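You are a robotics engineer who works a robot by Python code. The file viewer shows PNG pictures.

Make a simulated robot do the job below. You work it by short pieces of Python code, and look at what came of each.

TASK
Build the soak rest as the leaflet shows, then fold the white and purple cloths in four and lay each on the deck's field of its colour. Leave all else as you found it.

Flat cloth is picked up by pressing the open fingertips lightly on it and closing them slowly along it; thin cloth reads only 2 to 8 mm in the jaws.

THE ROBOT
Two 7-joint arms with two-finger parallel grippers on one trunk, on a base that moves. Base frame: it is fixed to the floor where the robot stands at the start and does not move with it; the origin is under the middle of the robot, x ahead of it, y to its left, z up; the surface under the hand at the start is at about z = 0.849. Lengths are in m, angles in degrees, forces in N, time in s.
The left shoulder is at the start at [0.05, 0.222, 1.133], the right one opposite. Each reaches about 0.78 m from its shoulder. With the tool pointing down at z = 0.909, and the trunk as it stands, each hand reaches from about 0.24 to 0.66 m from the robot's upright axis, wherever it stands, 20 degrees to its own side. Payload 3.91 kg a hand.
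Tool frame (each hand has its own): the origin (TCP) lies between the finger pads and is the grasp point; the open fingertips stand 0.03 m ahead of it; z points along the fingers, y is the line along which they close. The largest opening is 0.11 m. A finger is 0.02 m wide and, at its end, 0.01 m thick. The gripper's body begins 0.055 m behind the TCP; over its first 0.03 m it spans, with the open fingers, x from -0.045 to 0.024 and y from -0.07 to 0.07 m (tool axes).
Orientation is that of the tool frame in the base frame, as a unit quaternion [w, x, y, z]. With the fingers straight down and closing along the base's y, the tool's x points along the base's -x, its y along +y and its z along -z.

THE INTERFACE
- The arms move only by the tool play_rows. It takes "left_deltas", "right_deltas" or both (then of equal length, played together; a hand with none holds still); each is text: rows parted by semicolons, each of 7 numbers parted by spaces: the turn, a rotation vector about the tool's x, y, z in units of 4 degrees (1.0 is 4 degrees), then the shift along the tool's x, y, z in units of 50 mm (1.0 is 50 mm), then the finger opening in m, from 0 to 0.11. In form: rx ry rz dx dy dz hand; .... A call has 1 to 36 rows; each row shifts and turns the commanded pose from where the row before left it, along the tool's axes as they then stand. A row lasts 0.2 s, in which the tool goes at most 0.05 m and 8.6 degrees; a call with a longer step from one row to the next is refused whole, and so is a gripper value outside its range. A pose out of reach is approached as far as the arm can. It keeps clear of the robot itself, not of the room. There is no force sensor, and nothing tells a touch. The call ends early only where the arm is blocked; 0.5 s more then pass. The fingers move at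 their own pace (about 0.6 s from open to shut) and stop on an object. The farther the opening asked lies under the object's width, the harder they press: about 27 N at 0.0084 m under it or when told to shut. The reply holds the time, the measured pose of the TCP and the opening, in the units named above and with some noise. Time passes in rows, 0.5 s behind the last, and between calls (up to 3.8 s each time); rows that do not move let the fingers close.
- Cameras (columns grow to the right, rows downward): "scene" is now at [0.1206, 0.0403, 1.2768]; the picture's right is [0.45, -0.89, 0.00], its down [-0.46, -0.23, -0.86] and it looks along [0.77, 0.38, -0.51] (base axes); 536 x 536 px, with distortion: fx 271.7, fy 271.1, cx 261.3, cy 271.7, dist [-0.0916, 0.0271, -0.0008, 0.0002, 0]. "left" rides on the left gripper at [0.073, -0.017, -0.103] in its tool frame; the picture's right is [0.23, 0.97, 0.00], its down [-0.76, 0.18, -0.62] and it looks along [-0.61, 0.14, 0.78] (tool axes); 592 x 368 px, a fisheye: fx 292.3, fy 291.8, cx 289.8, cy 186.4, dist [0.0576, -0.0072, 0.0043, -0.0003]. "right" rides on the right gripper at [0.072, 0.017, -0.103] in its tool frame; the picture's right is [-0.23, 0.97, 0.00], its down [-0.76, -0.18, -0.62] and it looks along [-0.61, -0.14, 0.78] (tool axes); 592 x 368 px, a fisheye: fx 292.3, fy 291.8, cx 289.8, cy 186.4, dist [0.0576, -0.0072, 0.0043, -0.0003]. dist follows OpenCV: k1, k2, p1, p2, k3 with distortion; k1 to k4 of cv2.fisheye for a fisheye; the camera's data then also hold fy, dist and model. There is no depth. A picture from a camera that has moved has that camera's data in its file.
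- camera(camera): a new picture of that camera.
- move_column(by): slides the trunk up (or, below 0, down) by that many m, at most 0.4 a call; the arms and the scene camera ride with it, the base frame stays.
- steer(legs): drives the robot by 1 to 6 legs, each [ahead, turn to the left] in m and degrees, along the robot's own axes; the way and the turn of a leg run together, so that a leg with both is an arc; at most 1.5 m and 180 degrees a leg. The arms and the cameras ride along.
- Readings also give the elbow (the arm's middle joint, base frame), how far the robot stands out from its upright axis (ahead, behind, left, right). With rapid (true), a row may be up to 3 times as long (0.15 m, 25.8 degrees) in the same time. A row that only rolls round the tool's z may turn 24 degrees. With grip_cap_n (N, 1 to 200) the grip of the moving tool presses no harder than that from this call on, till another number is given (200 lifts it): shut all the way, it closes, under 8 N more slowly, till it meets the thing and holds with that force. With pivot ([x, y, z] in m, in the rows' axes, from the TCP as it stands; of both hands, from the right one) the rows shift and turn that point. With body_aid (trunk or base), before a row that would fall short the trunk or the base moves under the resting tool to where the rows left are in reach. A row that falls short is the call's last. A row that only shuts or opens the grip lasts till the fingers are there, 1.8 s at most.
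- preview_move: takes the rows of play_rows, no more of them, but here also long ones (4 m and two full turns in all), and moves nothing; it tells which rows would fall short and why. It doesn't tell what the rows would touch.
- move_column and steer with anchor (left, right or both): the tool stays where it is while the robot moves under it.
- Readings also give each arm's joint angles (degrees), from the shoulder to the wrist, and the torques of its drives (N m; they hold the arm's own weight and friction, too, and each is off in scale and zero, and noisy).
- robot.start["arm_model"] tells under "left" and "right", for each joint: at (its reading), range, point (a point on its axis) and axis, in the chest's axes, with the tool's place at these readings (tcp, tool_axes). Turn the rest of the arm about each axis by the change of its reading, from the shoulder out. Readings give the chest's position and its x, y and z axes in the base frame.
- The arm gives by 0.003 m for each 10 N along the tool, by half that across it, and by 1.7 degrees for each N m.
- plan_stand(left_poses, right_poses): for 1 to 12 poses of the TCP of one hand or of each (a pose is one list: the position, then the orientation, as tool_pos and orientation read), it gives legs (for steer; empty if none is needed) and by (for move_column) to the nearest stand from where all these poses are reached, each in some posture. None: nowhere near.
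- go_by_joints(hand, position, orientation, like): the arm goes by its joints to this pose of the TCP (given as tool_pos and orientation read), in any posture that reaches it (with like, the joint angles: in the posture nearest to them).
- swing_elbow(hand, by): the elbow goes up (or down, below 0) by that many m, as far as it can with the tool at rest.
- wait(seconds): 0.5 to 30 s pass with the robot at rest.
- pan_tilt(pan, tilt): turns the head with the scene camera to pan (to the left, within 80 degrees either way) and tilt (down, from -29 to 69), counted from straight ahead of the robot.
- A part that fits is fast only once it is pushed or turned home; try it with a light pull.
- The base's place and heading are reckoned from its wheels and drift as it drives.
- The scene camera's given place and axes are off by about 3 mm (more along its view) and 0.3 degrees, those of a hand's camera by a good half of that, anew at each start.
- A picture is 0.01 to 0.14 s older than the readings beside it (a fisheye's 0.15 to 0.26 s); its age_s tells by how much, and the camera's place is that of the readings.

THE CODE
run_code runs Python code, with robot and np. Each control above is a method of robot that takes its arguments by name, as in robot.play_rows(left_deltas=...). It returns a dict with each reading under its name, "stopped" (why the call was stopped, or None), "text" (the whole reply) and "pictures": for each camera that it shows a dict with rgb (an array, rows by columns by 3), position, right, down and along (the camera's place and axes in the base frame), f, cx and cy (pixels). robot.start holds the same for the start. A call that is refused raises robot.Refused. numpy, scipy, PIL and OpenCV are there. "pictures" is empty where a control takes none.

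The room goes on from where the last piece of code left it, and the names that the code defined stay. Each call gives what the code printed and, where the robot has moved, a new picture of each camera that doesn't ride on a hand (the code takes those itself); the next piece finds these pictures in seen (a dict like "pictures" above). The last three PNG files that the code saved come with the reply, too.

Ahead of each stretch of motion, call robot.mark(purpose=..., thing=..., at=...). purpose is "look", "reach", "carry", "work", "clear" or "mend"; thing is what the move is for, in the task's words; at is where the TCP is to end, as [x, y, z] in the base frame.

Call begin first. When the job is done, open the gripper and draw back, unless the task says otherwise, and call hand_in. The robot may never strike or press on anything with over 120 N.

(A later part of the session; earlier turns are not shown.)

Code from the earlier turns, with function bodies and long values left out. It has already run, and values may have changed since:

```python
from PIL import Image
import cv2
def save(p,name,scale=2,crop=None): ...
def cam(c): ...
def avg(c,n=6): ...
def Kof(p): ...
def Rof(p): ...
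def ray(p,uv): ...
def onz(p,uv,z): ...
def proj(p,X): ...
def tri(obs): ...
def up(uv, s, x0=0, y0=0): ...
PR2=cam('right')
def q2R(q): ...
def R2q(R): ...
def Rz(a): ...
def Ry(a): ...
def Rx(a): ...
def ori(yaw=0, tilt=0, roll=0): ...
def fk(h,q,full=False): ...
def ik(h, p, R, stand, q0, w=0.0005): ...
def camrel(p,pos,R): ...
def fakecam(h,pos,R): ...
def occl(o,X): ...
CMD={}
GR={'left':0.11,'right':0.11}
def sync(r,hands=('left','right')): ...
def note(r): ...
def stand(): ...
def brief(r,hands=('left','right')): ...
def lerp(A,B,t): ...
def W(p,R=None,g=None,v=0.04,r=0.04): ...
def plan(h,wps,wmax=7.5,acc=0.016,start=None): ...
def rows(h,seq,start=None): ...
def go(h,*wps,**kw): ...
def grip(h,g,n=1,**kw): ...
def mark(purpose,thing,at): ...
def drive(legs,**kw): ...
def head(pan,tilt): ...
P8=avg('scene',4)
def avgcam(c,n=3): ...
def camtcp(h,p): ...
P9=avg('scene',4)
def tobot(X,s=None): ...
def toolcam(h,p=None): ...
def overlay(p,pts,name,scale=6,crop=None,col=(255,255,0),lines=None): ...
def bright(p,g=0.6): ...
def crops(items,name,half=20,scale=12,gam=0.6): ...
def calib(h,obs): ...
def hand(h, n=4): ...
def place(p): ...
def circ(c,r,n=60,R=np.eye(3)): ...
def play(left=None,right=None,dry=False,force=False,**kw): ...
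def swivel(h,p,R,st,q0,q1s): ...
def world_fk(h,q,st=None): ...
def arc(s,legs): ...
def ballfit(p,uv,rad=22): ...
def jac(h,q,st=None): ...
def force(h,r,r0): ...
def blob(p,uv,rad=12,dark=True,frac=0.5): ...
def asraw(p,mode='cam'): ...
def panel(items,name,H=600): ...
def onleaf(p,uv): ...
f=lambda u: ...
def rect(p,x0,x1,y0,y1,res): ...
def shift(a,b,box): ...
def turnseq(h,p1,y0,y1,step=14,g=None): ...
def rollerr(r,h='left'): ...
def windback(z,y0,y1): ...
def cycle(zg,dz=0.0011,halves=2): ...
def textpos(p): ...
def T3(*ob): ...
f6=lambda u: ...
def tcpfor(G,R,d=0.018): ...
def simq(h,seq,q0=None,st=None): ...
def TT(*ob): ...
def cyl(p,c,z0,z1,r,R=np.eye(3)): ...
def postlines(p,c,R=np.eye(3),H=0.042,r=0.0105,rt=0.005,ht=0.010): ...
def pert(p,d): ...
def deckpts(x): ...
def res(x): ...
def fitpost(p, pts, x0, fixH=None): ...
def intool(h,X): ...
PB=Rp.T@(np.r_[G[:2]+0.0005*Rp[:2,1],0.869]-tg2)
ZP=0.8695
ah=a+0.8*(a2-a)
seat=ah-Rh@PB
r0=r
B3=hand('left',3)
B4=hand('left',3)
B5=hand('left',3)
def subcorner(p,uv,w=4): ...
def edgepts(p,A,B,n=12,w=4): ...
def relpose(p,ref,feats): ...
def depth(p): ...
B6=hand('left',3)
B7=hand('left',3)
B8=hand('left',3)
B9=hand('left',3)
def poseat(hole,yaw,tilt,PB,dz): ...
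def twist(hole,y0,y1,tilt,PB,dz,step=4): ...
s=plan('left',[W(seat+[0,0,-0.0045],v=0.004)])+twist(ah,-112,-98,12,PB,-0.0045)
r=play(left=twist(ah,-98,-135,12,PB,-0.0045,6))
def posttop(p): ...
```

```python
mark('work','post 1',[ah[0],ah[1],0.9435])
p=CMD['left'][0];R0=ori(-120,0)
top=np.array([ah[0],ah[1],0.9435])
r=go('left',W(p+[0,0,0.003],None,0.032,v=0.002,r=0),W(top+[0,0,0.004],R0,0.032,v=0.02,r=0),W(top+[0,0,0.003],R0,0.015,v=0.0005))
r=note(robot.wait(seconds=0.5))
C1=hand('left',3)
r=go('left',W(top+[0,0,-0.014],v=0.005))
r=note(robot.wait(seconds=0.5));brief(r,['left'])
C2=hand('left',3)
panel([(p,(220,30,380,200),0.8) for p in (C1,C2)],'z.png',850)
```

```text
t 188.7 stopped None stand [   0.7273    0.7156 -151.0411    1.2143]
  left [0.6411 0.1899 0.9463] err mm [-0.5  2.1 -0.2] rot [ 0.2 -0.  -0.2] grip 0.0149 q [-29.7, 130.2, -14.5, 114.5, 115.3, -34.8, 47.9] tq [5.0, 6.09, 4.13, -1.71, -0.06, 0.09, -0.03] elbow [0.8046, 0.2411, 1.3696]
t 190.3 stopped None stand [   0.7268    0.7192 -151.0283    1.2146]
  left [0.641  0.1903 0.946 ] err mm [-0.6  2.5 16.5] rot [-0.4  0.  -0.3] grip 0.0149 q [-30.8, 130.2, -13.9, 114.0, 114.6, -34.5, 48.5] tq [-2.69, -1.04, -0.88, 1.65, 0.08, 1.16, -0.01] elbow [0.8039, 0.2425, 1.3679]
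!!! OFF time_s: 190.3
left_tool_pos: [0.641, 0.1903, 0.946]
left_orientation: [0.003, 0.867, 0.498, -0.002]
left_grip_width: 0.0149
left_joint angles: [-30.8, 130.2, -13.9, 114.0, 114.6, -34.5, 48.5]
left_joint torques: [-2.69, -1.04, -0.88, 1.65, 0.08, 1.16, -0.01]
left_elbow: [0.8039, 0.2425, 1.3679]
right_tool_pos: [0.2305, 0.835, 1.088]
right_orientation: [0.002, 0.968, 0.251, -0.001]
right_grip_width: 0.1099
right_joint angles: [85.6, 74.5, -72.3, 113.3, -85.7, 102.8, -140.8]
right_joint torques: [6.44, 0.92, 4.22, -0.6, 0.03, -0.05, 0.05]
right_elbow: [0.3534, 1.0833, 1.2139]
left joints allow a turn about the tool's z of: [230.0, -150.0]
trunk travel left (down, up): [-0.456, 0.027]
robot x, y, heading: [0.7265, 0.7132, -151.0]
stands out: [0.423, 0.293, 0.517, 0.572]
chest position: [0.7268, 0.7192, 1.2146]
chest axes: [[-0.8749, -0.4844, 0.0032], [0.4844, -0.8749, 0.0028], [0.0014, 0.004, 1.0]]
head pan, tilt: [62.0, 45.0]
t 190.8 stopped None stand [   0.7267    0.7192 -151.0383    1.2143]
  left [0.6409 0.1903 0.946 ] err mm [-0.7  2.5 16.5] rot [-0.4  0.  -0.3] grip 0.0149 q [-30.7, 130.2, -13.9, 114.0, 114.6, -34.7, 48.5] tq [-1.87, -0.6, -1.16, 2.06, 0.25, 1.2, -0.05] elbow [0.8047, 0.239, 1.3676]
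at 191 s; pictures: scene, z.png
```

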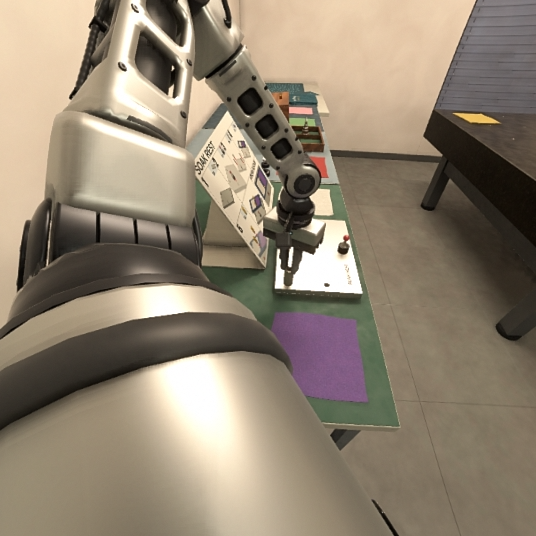

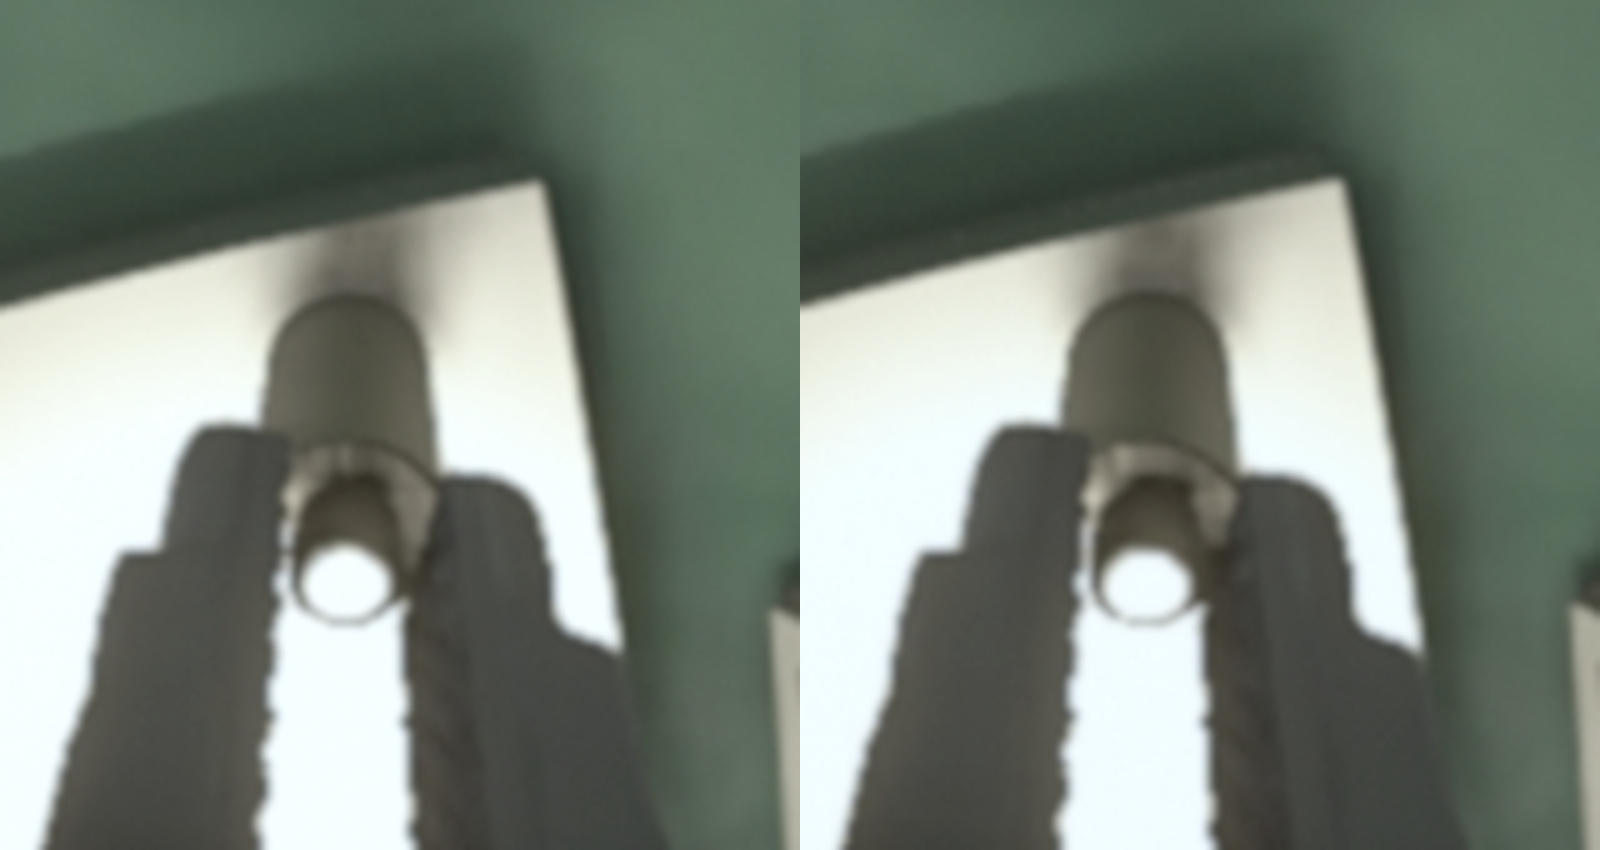

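```python
import inspect
R0=CMD['left'][1]
mark('work','steel post',[ah[0],ah[1],0.915])
seq=plan('left',[W([ah[0],ah[1],0.953],R0,0.015,v=0.015,r=0.0)])+[(np.array([ah[0],ah[1],0.953]),R0,0.04)]
CM=(np.array([ah[0],ah[1],0.953]),R0,0.04)
seq+=plan('left',[W([ah[0],ah[1],0.915],R0,0.04,v=0.02)],start=CM)
play(left=seq)
r0=grip('left',0.0,1)
r0=note(robot.wait(seconds=0.5));brief(r0,('left',))
A=hand('left');SA=avg('scene',4)
r1=go('left',W([ah[0],ah[1],0.919],v=0.003))
r1=note(robot.wait(seconds=0.5));brief(r1,('left',))
B=hand('left');SB=avg('scene',4)
print(force('left',r1,r0))
c=proj(A,[ah[0],ah[1],ZP]).astype(int);print(c)
cs=proj(SA,[ah[0],ah[1],ZP+0.01]).astype(int)
panel([(A,(c[0]-50,c[1]-70,c[0]+50,c[1]+30),0.7),(B,(c[0]-50,c[1]-70,c[0]+50,c[1]+30),0.7)],'a.png')
panel([(SA,(cs[0]-25,cs[1]-30,cs[0]+25,cs[1]+20),0.7),(SB,(cs[0]-25,cs[1]-30,cs[0]+25,cs[1]+20),0.7)],'b.png')
```

```text
t 193.0 stopped None stand [   0.7268    0.7163 -151.0411    1.2142]
  left [0.6421 0.1891 0.9145] err mm [ 0.5  1.3 -0.5] rot [ 0.2 -0.  -0.3] grip 0.0395 q [-37.9, 129.8, -12.0, 112.5, 112.3, -30.1, 50.5] tq [5.81, 5.62, 3.16, -1.2, -0.07, 0.08, 0.02] elbow [0.7879, 0.2305, 1.3525]
t 193.6 stopped None stand [   0.7267    0.7163 -151.0461    1.2142]
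  left [0.6416 0.1892 0.9147] err mm [-0.   1.4 -0.3] rot [ 0.1  0.1 -0.3] grip 0.0213 q [-37.8, 129.7, -12.0, 112.5, 112.3, -30.1, 50.5] tq [5.91, 5.58, 2.62, -1.51, -0.05, -0.27, -0.08] elbow [0.7879, 0.2305, 1.3525]
t 194.1 stopped None stand [   0.7267    0.7163 -151.0411    1.2142]
  left [0.6417 0.1892 0.9147] err mm [ 0.1  1.4 -0.3] rot [ 0.1  0.1 -0.3] grip 0.0213 q [-37.8, 129.7, -12.1, 112.5, 112.3, -30.1, 50.4] tq [5.57, 5.56, 2.39, -1.58, -0.18, -0.28, -0.01] elbow [0.7891, 0.2306, 1.3467]
t 194.8 stopped None stand [   0.7268    0.7162 -151.0383    1.2142]
  left [0.6406 0.1902 0.9177] err mm [-1.   2.4 -1.3] rot [ 0.2 -0.  -0.3] grip 0.0213 q [-37.0, 129.8, -12.2, 112.7, 112.6, -30.7, 50.2] tq [6.17, 5.79, 3.14, -1.09, -0.01, -0.09, -0.07] elbow [0.7893, 0.2286, 1.3498]
t 195.3 stopped None stand [   0.7268    0.7162 -151.0383    1.2142]
  left [0.6406 0.1902 0.9177] err mm [-1.   2.4 -1.3] rot [ 0.2 -0.  -0.3] grip 0.0213 q [-37.0, 129.8, -12.2, 112.7, 112.6, -30.8, 50.2] tq [5.72, 6.17, 3.89, -1.53, 0.01, -0.07, -0.02] elbow [0.7893, 0.2286, 1.3498]
[-2.7234  0.8915  0.1187]
[288 123]
at 195 s; pictures: scene, a.png, b.png
```

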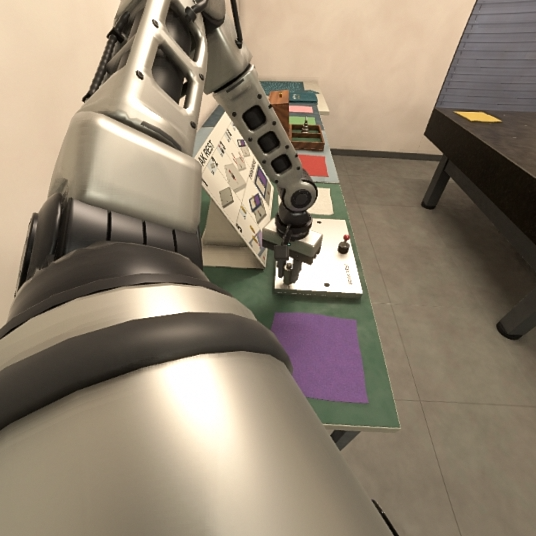

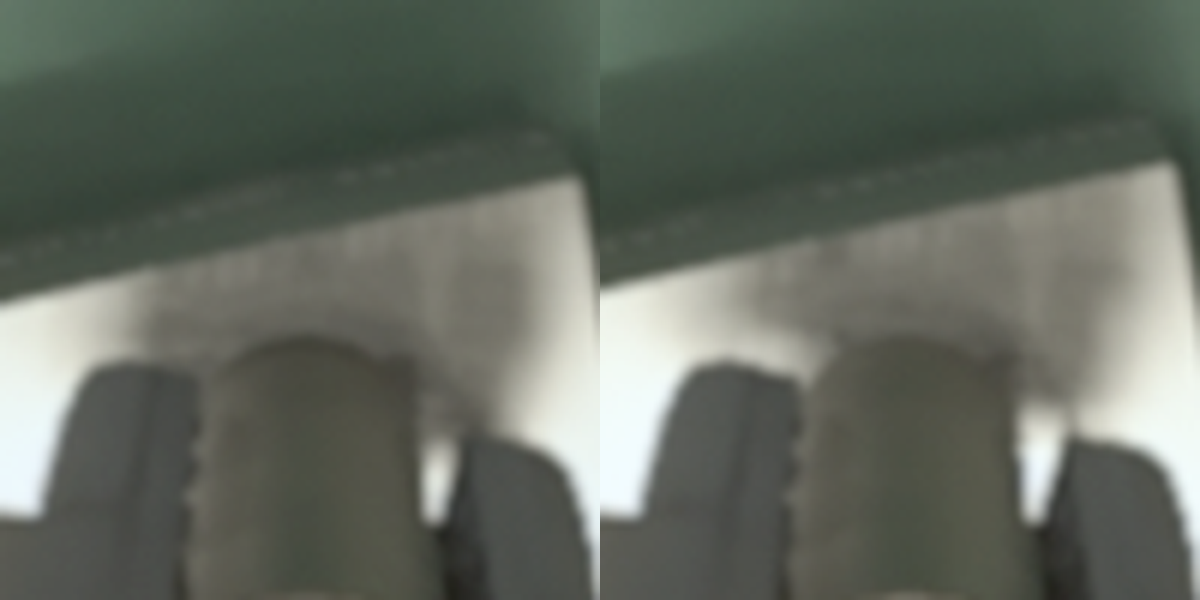

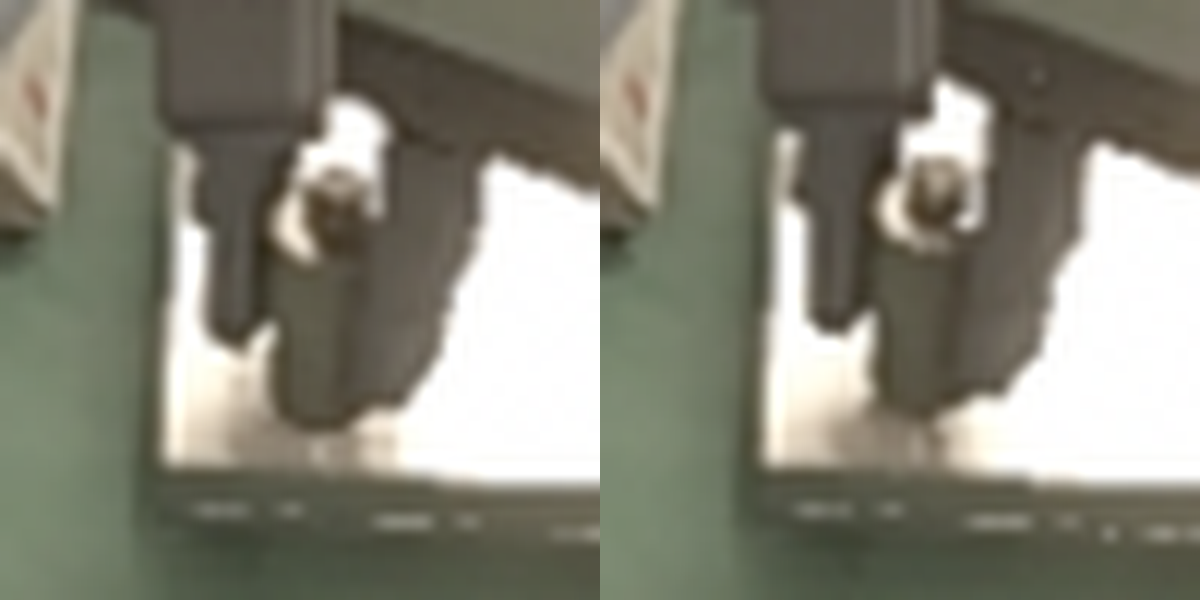

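```python
import os,glob
L=[]
for k,v in list(globals().items()):
    if isinstance(v,dict) and 'rgb' in v and 'position' in v:
        L.append((k,v['rgb'].shape,np.round(v['position'],2),np.round(v['along'],2)))
for l in L: print(*l)
print(sorted(glob.glob('*.png')))
```

```text
P0 (536, 536, 3) [0.12 0.04 1.28] [ 0.77  0.38 -0.51]
P1 (536, 536, 3) [ 0.13 -0.02  1.28] [ 0.85 -0.18 -0.5 ]
PL (368, 592, 3) [0.26 0.34 1.11] [ 0.61  0.14 -0.78]
PR (368, 592, 3) [ 0.31 -0.32  1.11] [ 0.61 -0.14 -0.78]
P2 (536, 536, 3) [ 0.08 -0.08  1.28] [ 0.41 -0.78 -0.47]
P3 (536, 536, 3) [0.06 0.09 1.29] [ 0.19  0.89 -0.42]
P4 (536, 536, 3) [0.09 0.01 1.23] [ 0.35  0.09 -0.93]
P5 (536, 536, 3) [0.05 0.12 1.29] [ 0.24  0.91 -0.34]
P6 (536, 536, 3) [-0.03  0.1   1.31] [-0.64  0.75 -0.17]
PR2 (368, 592, 3) [0.44 0.03 1.11] [ 0.5   0.38 -0.78]
P7 (536, 536, 3) [ 0.11 -0.02  1.29] [ 0.81 -0.46 -0.38]
P8 (536, 536, 3) [0.34 0.09 1.26] [ 0.71  0.21 -0.67]
L1 (368, 592, 3) [0.69 0.51 1.11] [ 0.43 -0.86 -0.28]
P9 (536, 536, 3) [0.33 0.07 1.25] [ 0.61 -0.03 -0.79]
L2 (368, 592, 3) [0.75 0.48 1.07] [ 0.32 -0.53 -0.78]
tc (368, 592, 3) [ 0.07 -0.02 -0.1 ] [-0.61  0.14  0.78]
PRa (368, 592, 3) [ 0.5  -0.27  1.11] [ 0.6  -0.17 -0.78]
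L3 (368, 592, 3) [0.74 0.48 0.99] [ 0.32 -0.53 -0.78]
L4 (368, 592, 3) [0.74 0.48 0.99] [ 0.32 -0.53 -0.78]
L5 (368, 592, 3) [0.52 0.21 1.07] [ 0.32 -0.53 -0.78]
B (368, 592, 3) [0.66 0.26 1.02] [-0.18 -0.59 -0.78]
q (368, 592, 3) [0.66 0.28 1.  ] [-0.15 -0.75 -0.64]
L6 (368, 592, 3) [0.47 0.2  1.05] [ 0.31 -0.58 -0.75]
L6b (368, 592, 3) [0.47 0.2  1.07] [ 0.31 -0.58 -0.75]
P10 (536, 536, 3) [0.23 0.07 1.23] [ 0.63 -0.13 -0.77]
L7 (368, 592, 3) [0.49 0.14 1.05] [ 0.04 -0.62 -0.78]
L8 (368, 592, 3) [0.49 0.15 1.  ] [ 0.04 -0.63 -0.78]
L9 (368, 592, 3) [0.49 0.15 1.01] [ 0.03 -0.63 -0.78]
L10 (368, 592, 3) [0.49 0.15 1.01] [ 0.04 -0.63 -0.78]
P11 (536, 536, 3) [0.23 0.07 1.24] [ 0.63 -0.13 -0.77]
L11 (368, 592, 3) [0.49 0.15 1.04] [ 0.04 -0.63 -0.78]
L12 (368, 592, 3) [0.49 0.15 1.02] [ 0.04 -0.63 -0.78]
L13 (368, 592, 3) [0.49 0.15 1.03] [ 0.03 -0.63 -0.78]
Lg (368, 592, 3) [0.49 0.15 1.01] [ 0.03 -0.63 -0.78]
Lh (368, 592, 3) [0.42 0.11 1.01] [ 0.56 -0.28 -0.78]
A (368, 592, 3) [0.66 0.26 1.02] [-0.18 -0.59 -0.78]
A2 (368, 592, 3) [1.   0.19 1.06] [ 0.63 -0.44 -0.64]
B2 (368, 592, 3) [0.66 0.28 1.03] [-0.15 -0.75 -0.64]
C2 (368, 592, 3) [0.66 0.26 1.03] [-0.18 -0.6  -0.78]
P12 (536, 536, 3) [0.23 0.07 1.24] [ 0.63 -0.13 -0.77]
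Li (368, 592, 3) [0.42 0.11 1.  ] [ 0.56 -0.28 -0.78]
Lj (368, 592, 3) [0.42 0.11 1.02] [ 0.56 -0.28 -0.78]
Lk (368, 592, 3) [0.43 0.1  1.04] [ 0.56 -0.28 -0.78]
P13 (536, 536, 3) [0.23 0.07 1.24] [ 0.63 -0.13 -0.77]
Ll (368, 592, 3) [0.42 0.1  1.01] [ 0.56 -0.28 -0.78]
Lm (368, 592, 3) [0.54 0.13 1.01] [-0.39 -0.49 -0.78]
Ln (368, 592, 3) [0.54 0.13 1.01] [-0.39 -0.49 -0.78]
Lo (368, 592, 3) [ 0.5  -0.    1.01] [-0.12  0.61 -0.78]
Lp (368, 592, 3) [0.45 0.01 1.01] [ 0.37  0.5  -0.78]
Lq (368, 592, 3) [ 0.5  -0.    1.01] [-0.12  0.61 -0.78]
Lr (368, 592, 3) [ 0.5  -0.    1.01] [-0.11  0.61 -0.78]
Ls (368, 592, 3) [ 0.5  -0.    1.01] [-0.12  0.61 -0.79]
La (368, 592, 3) [0.52 0.14 1.01] [-0.28 -0.56 -0.78]
Lb (368, 592, 3) [0.54 0.12 1.01] [-0.45 -0.43 -0.78]
Lc (368, 592, 3) [0.54 0.12 1.01] [-0.45 -0.43 -0.78]
P14 (536, 536, 3) [0.23 0.07 1.24] [ 0.63 -0.13 -0.77]
P15 (536, 536, 3) [0.27 0.55 1.34] [ 0.31 -0.63 -0.71]
Lt (368, 592, 3) [0.5  0.47 1.22] [-0.37  0.5  -0.78]
P16 (536, 536, 3) [0.69 0.7  1.34] [-0.22 -0.67 -0.71]
P17 (536, 536, 3) [0.69 0.61 1.34] [ 0.01 -0.71 -0.71]
A1 (368, 592, 3) [0.95 0.25 1.08] [ 0.44 -0.63 -0.64]
A2b (368, 592, 3) [1.   0.19 1.06] [ 0.63 -0.44 -0.64]
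A3 (368, 592, 3) [1.01 0.18 1.  ] [ 0.63 -0.44 -0.64]
A4 (368, 592, 3) [1.01 0.18 1.  ] [ 0.63 -0.44 -0.64]
A5 (368, 592, 3) [1.01 0.18 1.05] [ 0.63 -0.44 -0.64]
B1 (368, 592, 3) [0.66 0.28 1.05] [-0.15 -0.75 -0.64]
B3 (368, 592, 3) [0.66 0.28 1.  ] [-0.15 -0.75 -0.64]
B4 (368, 592, 3) [0.66 0.28 0.99] [-0.15 -0.76 -0.63]
B5 (368, 592, 3) [0.66 0.28 1.  ] [-0.15 -0.75 -0.64]
B6 (368, 592, 3) [0.66 0.28 1.01] [-0.16 -0.75 -0.64]
B7 (368, 592, 3) [0.66 0.28 0.99] [-0.16 -0.76 -0.63]
B8 (368, 592, 3) [0.66 0.28 1.  ] [-0.16 -0.76 -0.64]
B9 (368, 592, 3) [0.66 0.28 1.  ] [-0.16 -0.76 -0.64]
C1 (368, 592, 3) [0.66 0.26 1.05] [-0.18 -0.59 -0.78]
SA (536, 536, 3) [0.69 0.61 1.34] [ 0.01 -0.71 -0.71]
SB (536, 536, 3) [0.69 0.61 1.34] [ 0.01 -0.71 -0.71]
['a.png', 'b.png', 'l.png', 'leaf.png', 'r.png', 's.png', 's0.png', 's1.png', 's2.png', 's3.png', 's4.png', 's5.png', 's6.png', 's7.png', 's8.png', 's9.png', 'z.png', 'z1.png', 'z2.png', 'z3.png', 'z4.png', 'z5.png']
at 195 s; pictures: none, as the robot has not moved
```

```python
def rectify(p,o,eu,ev,W_,H_,s):
    u,v=np.meshgrid(np.arange(int(W_*s))/s,np.arange(int(H_*s))/s)
    X=np.array(o)+u[...,None]*eu+v[...,None]*ev
    uv=proj(p,X.reshape(-1,3)).reshape(u.shape+(2,)).astype(np.float32)
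    return cv2.remap(p['rgb'],uv[...,0],uv[...,1],cv2.INTER_CUBIC)
TL=np.array([0.848,0.11,1.117]);TR=np.array([0.82,-0.315,1.117]);BL_=np.array([0.697,0.118,0.85])
eu=(TR-TL);eu/=np.linalg.norm(eu);ev=BL_-TL;ev-=eu*(ev@eu);ev/=np.linalg.norm(ev)
for nm,p in (('z1.png',P9),('z2.png',P8),('z3.png',PR2)):
    Image.fromarray(rectify(p,TL-0.02*eu-0.02*ev,eu,ev,0.47,0.35,2800)).save(nm)
```

```text
at 195 s; pictures: z1.png, z2.png, z3.png
```

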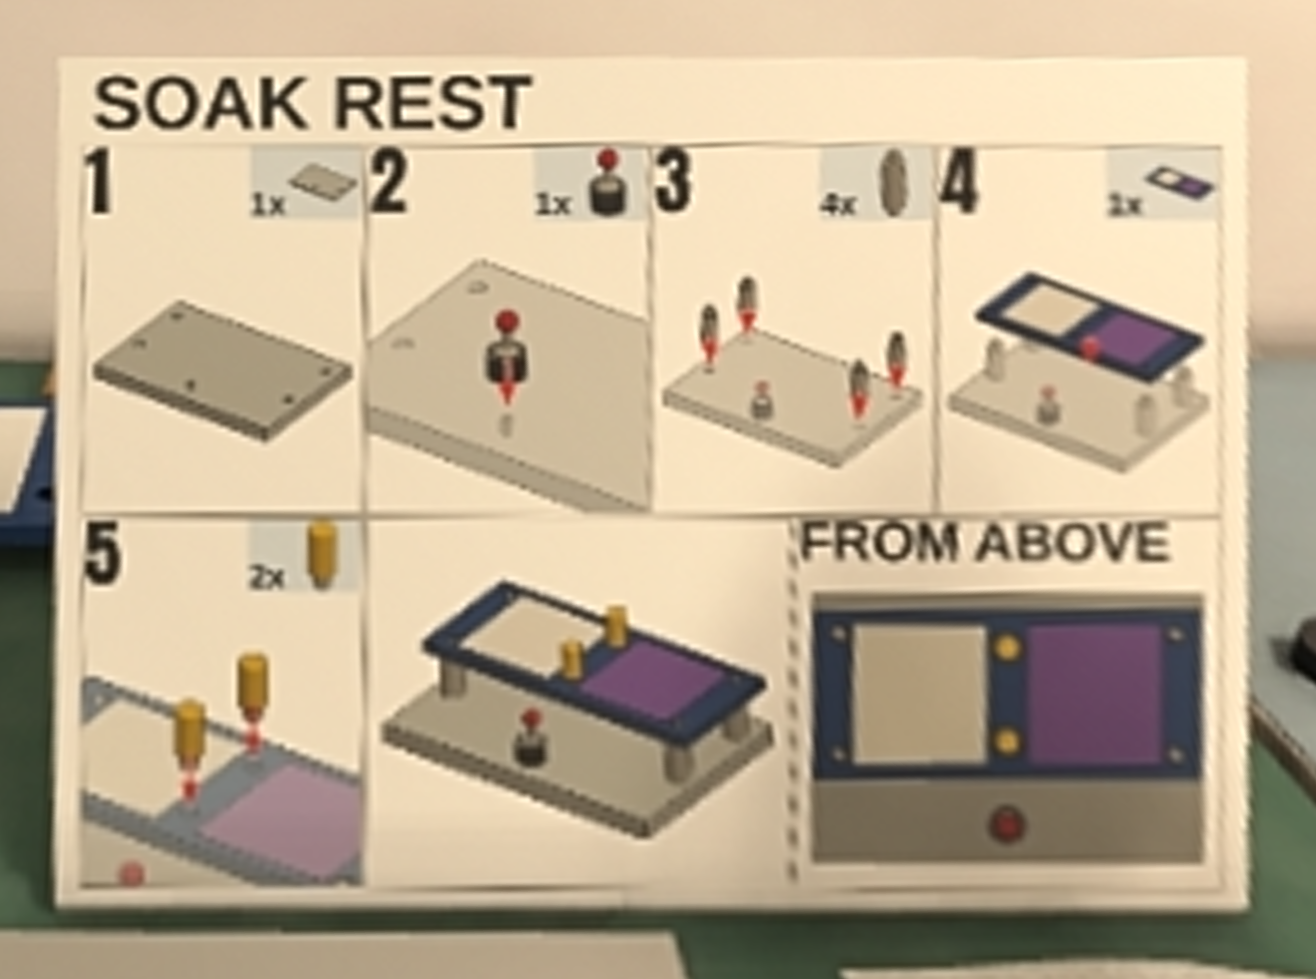

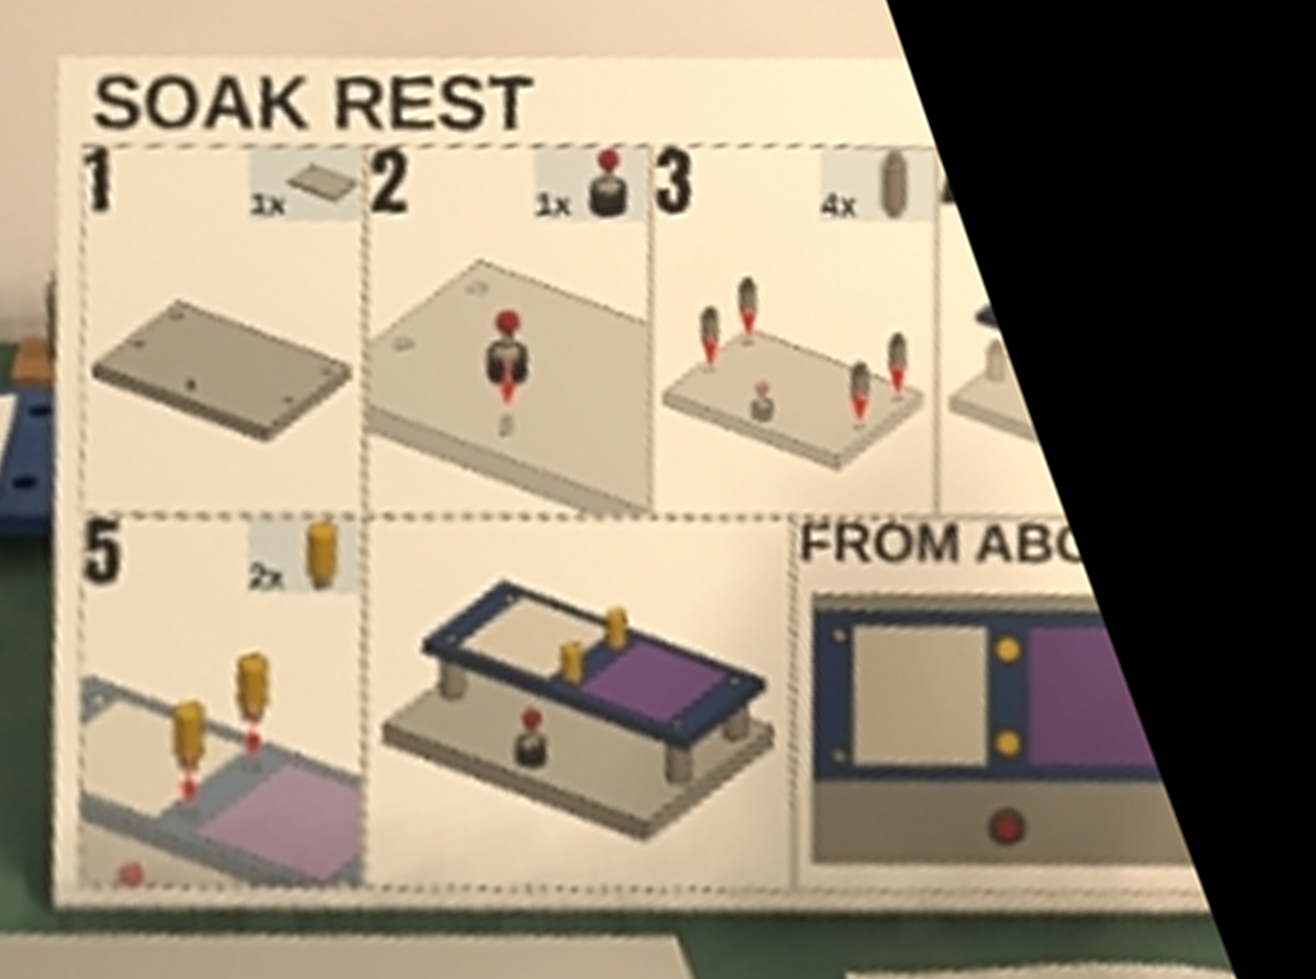

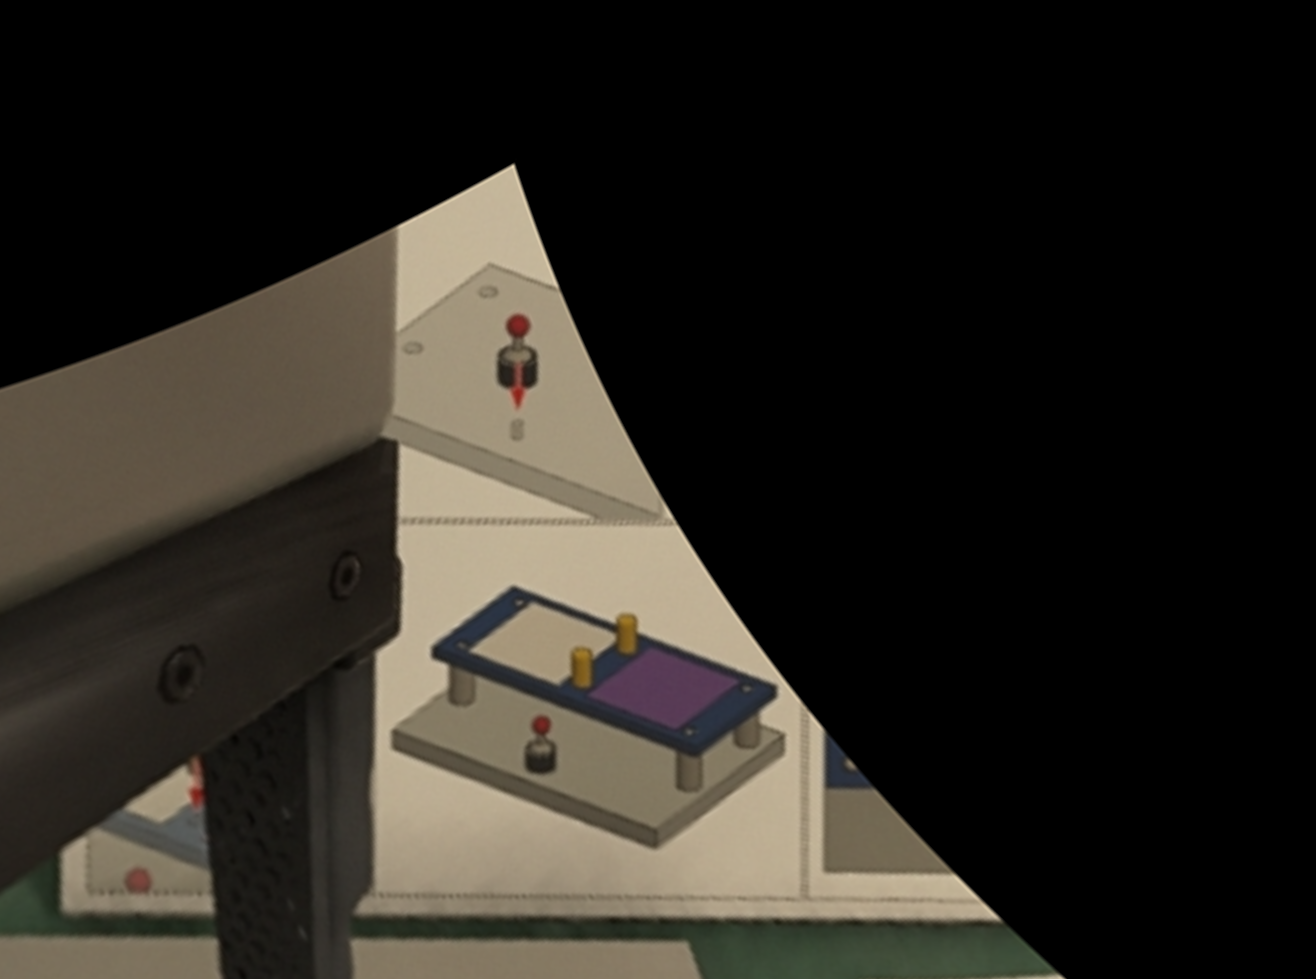

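```python
mark('work','steel post',[ah[0],ah[1],0.909])
go('left',W([ah[0],ah[1],0.947],v=0.015))
D1=hand('left')
r=go('left',W([ah[0],ah[1],0.930],v=0.012,r=0.002),W([ah[0],ah[1],0.9185],v=0.004))
D2=hand('left');print(force('left',r,r0))
r=go('left',W([ah[0],ah[1],0.9145],v=0.003))
D3=hand('left');print(force('left',r,r0))
box=(c[0]-50,c[1]-70,c[0]+50,c[1]+30)
panel([(A,box,0.7),(D2,box,0.7),(D3,box,0.7)],'a.png',H=450)
panel([(D1,(c[0]-60,c[1]-40,c[0]+60,c[1]+80),0.7)],'b.png')
```

```text
t 196.9 stopped None stand [   0.7268    0.7161 -151.0411    1.2142]
  left [0.6422 0.1871 0.9482] err mm [ 0.6 -0.7  1.2] rot [ 0.1 -0.1 -0.3] grip 0.0213 q [-29.5, 129.6, -14.3, 114.2, 115.0, -35.6, 47.8] tq [6.1, 6.52, 4.44, -1.91, 0.12, -0.04, -0.05] elbow [0.8083, 0.2388, 1.3675]
t 198.3 stopped None stand [   0.7258    0.7165 -151.0411    1.2127]
  left [0.6404 0.1893 0.9177] err mm [-1.2  1.5 -0.8] rot [ 0.1 -0.1 -0.3] grip 0.0213 q [-37.0, 130.0, -12.2, 112.6, 113.1, -30.8, 49.9] tq [5.87, 5.79, 4.46, -1.82, -0.12, 0.08, 0.05] elbow [0.7896, 0.2316, 1.3483]
[-4.6351  0.403  -1.7514]
t 199.0 stopped None stand [   0.7258    0.7163 -151.0411    1.2127]
  left [0.6404 0.1891 0.9146] err mm [-1.2  1.3  0.1] rot [ 0.2 -0.  -0.3] grip 0.0213 q [-37.8, 129.9, -11.9, 112.4, 112.8, -30.3, 50.2] tq [6.03, 6.09, 4.19, -1.8, -0.13, 0.11, 0.02] elbow [0.7849, 0.2299, 1.3489]
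[-3.7451  0.3692 -0.3881]
at 199 s; pictures: scene, a.png, b.png
```

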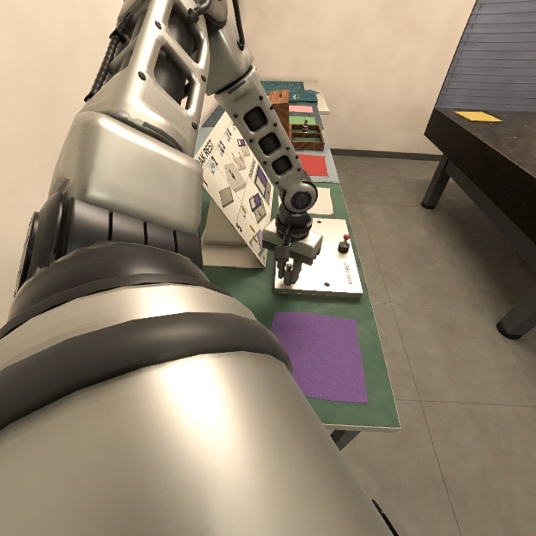

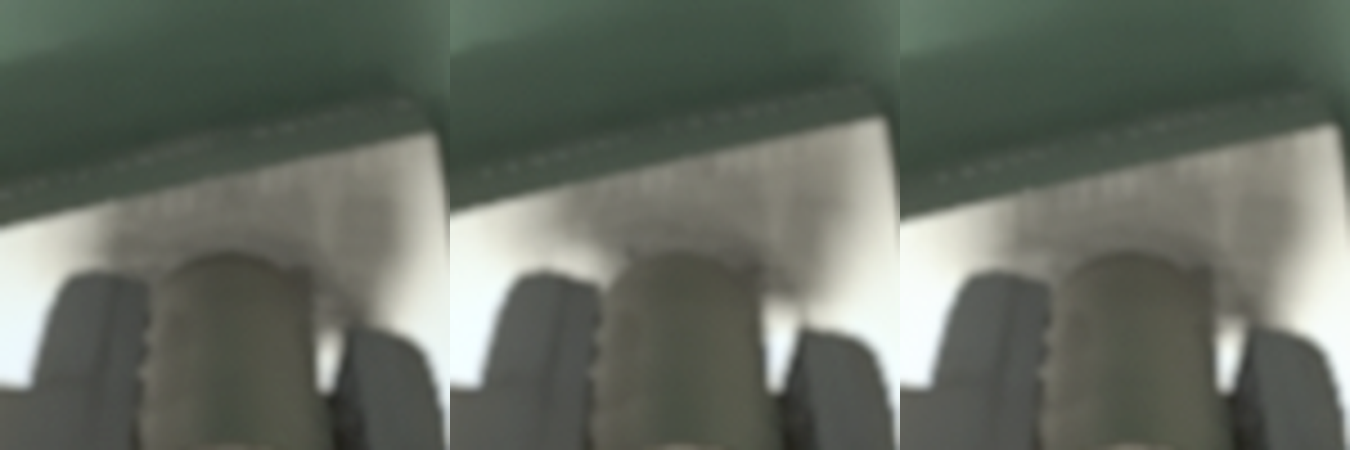

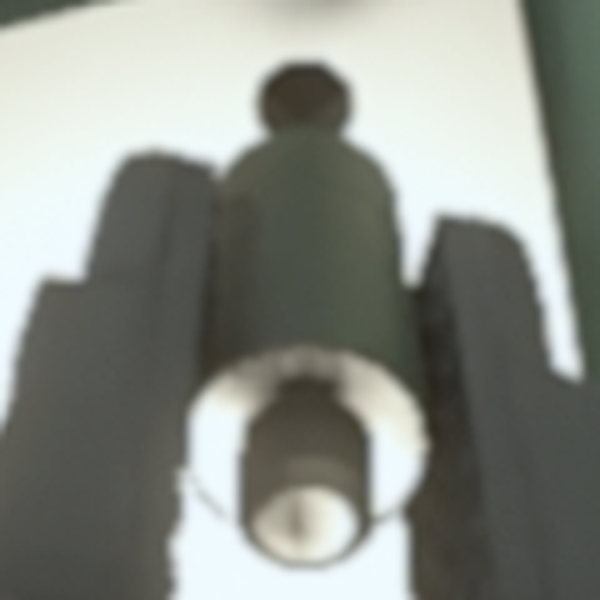

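```python
r=go('left',W([ah[0],ah[1],0.908],v=0.003));print(force('left',r,r0))
D4=hand('left')
r=go('left',W([ah[0],ah[1],0.9145],v=0.004),grip_cap_n=4)
r=note(robot.wait(seconds=0.5))
D5=hand('left');S5=avg('scene',4);print(force('left',r,r0))
r=go('left',W([ah[0],ah[1],0.9185],v=0.002))
D6=hand('left');S6=avg('scene',4);print(force('left',r,r0))
panel([(D4,box,0.7),(D5,box,0.7),(D6,box,0.7)],'a.png',H=450)
panel([(S5,(cs[0]-25,cs[1]-30,cs[0]+25,cs[1]+20),0.7),(S6,(cs[0]-25,cs[1]-30,cs[0]+25,cs[1]+20),0.7)],'b.png')
```

```text
t 199.7 stopped None stand [   0.7269    0.7171 -151.0333    1.2138]
  left [0.6402 0.1892 0.9145] err mm [-1.4  1.4  6.5] rot [ 0.1 -0.1 -0.3] grip 0.0213 q [-38.4, 129.9, -11.5, 112.1, 112.6, -30.5, 50.3] tq [2.99, 3.25, 3.12, -0.6, 0.0, 0.55, -0.07] elbow [0.7854, 0.2299, 1.3483]
[ -6.1631   1.2461 -14.792 ]
t 200.5 stopped None stand [   0.7244    0.7159 -151.0461    1.2126]
  left [0.64   0.1888 0.9142] err mm [-1.6  1.  -0.3] rot [ 0.   0.2 -0.2] grip 0.0216 q [-37.8, 129.9, -11.9, 112.4, 112.4, -30.2, 50.6] tq [6.44, 6.2, 3.59, -1.17, -0.07, 0.05, 0.02] elbow [0.7871, 0.2303, 1.3507]
[-2.6988  1.2173  1.3711]
t 201.9 stopped None stand [   0.7244    0.7158 -151.0411    1.2127]
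  left [0.6408 0.1897 0.9173] err mm [-0.8  1.9 -1.2] rot [ 0.   0.2 -0.3] grip 0.0216 q [-36.6, 129.9, -12.4, 113.0, 112.5, -30.7, 50.4] tq [6.24, 6.02, 4.07, -1.47, 0.13, -0.14, -0.03] elbow [0.7926, 0.2311, 1.352]
[-2.7363  1.3486  1.5279]
at 202 s; pictures: scene, a.png, b.png
```

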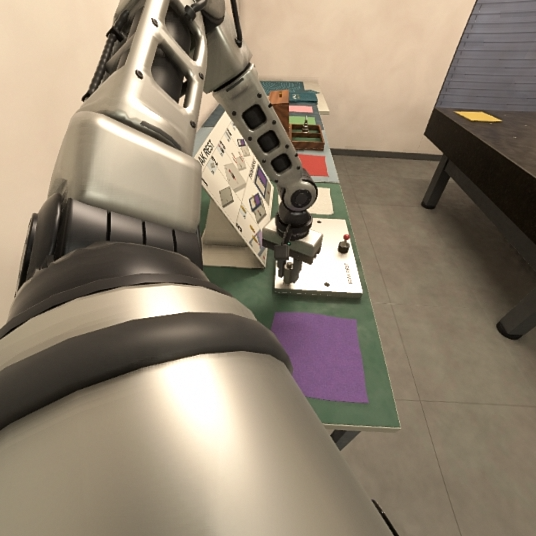

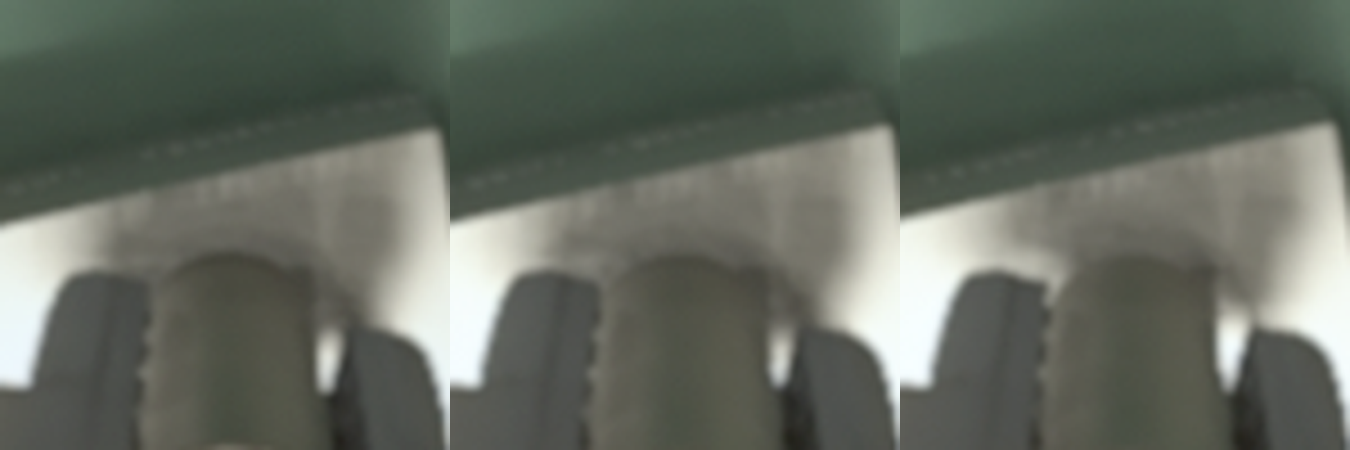

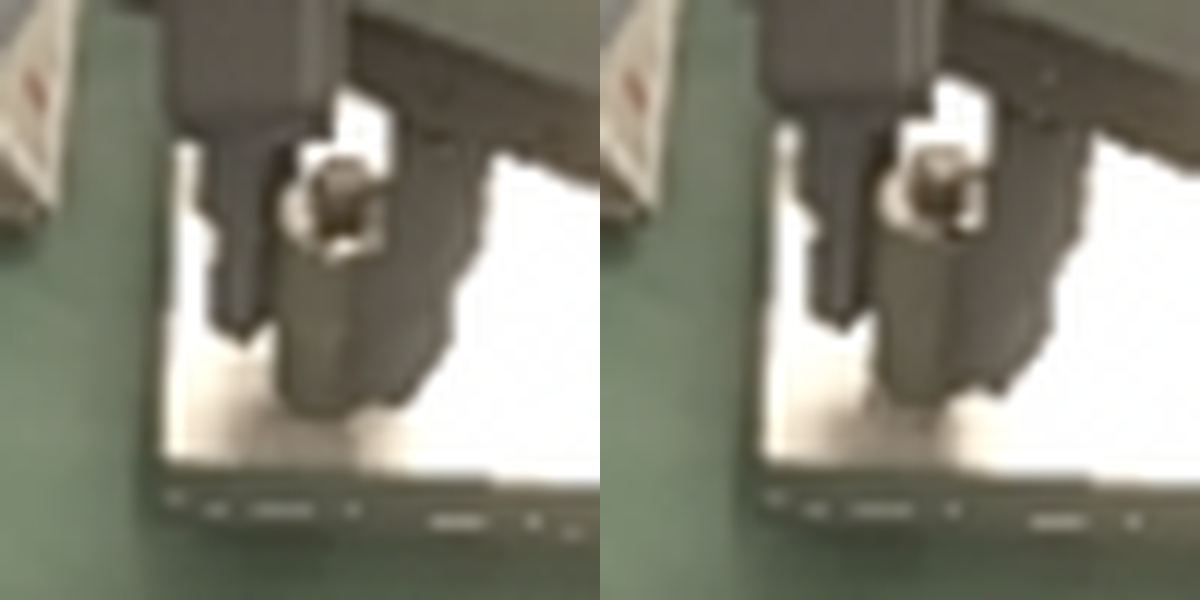

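```python
mark('work','steel post',[ah[0],ah[1],0.911])
go('left',W([ah[0],ah[1],0.911],v=0.004),grip_cap_n=200)
P2xy=np.array([1.080,0.077]);Rp=ori(-45,12)
tc=tcpfor([*P2xy,0.896],Rp);pre=tc-0.055*Rp[:,2]
mark('clear','steel post',[ah[0],ah[1],0.97])
grip('left',0.04,1)
mark('reach','steel post',pre)
back=[W([ah[0],ah[1],0.975],v=0.03,r=0.02),W([0.76,0.195,0.985],ori(-98,10),v=0.045),W([0.88,0.19,0.985],ori(-85,10),v=0.045),W([1.0,0.15,0.985],ori(-62,12),v=0.045),W(pre,Rp,v=0.035)]
seq=plan('left',back);o=simq('left',seq);print(len(seq),max(x[1] for x in o),np.round(o[-1][0]))
play(left=seq)
E1=hand('left')
ls=[]
for xy in [P2xy,(1.076,0.029),(1.073,-0.020)]: ls+=postlines(E1,[xy[0],xy[1],0.869],H=0.0445,r=0.01075,rt=0.006,ht=0.011)
c=proj(E1,[*P2xy,0.89]).astype(int)
overlay(E1,[],'a.png',scale=5,crop=(c[0]-70,c[1]-110,c[0]+150,c[1]+70),lines=ls)
Image.fromarray(E1['rgb']).resize((1184,736),Image.BICUBIC).save('b.png')
```

```text
t 202.5 stopped None stand [   0.7246    0.7164 -151.0383    1.2129]
  left [0.6406 0.1898 0.9136] err mm [-1.   2.   2.6] rot [-0.2  0.  -0.2] grip 0.0212 q [-38.3, 129.8, -11.7, 112.4, 111.8, -29.9, 51.0] tq [5.36, 5.67, 3.55, -1.23, 0.15, 0.04, -0.08] elbow [0.7857, 0.2334, 1.3467]
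t 203.1 stopped None stand [   0.7245    0.716  -151.0411    1.2127]
  left [0.6399 0.189  0.9103] err mm [-1.7  1.2 -0.7] rot [-0.2  0.  -0.3] grip 0.0401 q [-38.8, 129.9, -11.5, 112.3, 111.7, -29.7, 51.2] tq [6.06, 5.51, 3.52, -1.17, 0.04, 0.01, -0.03] elbow [0.7861, 0.2304, 1.3474]
16 3.918151258405825e-06 [  32.  127. -102.   84.  135.  -35.   43.]
t 206.8 stopped None stand [   0.7264    0.7152 -151.0411    1.2135]
  left [1.0683 0.0877 0.9654] err mm [-1. -0. -2.] rot [-0.   0.4 -0.2] grip 0.0401 q [38.8, 127.3, -102.8, 84.1, 127.5, -37.4, 46.8] tq [-1.85, 9.8, 3.59, -3.62, -0.08, 0.05, -0.05] elbow [1.0012, 0.3268, 1.3393]
at 207 s; pictures: scene, a.png, b.png
```

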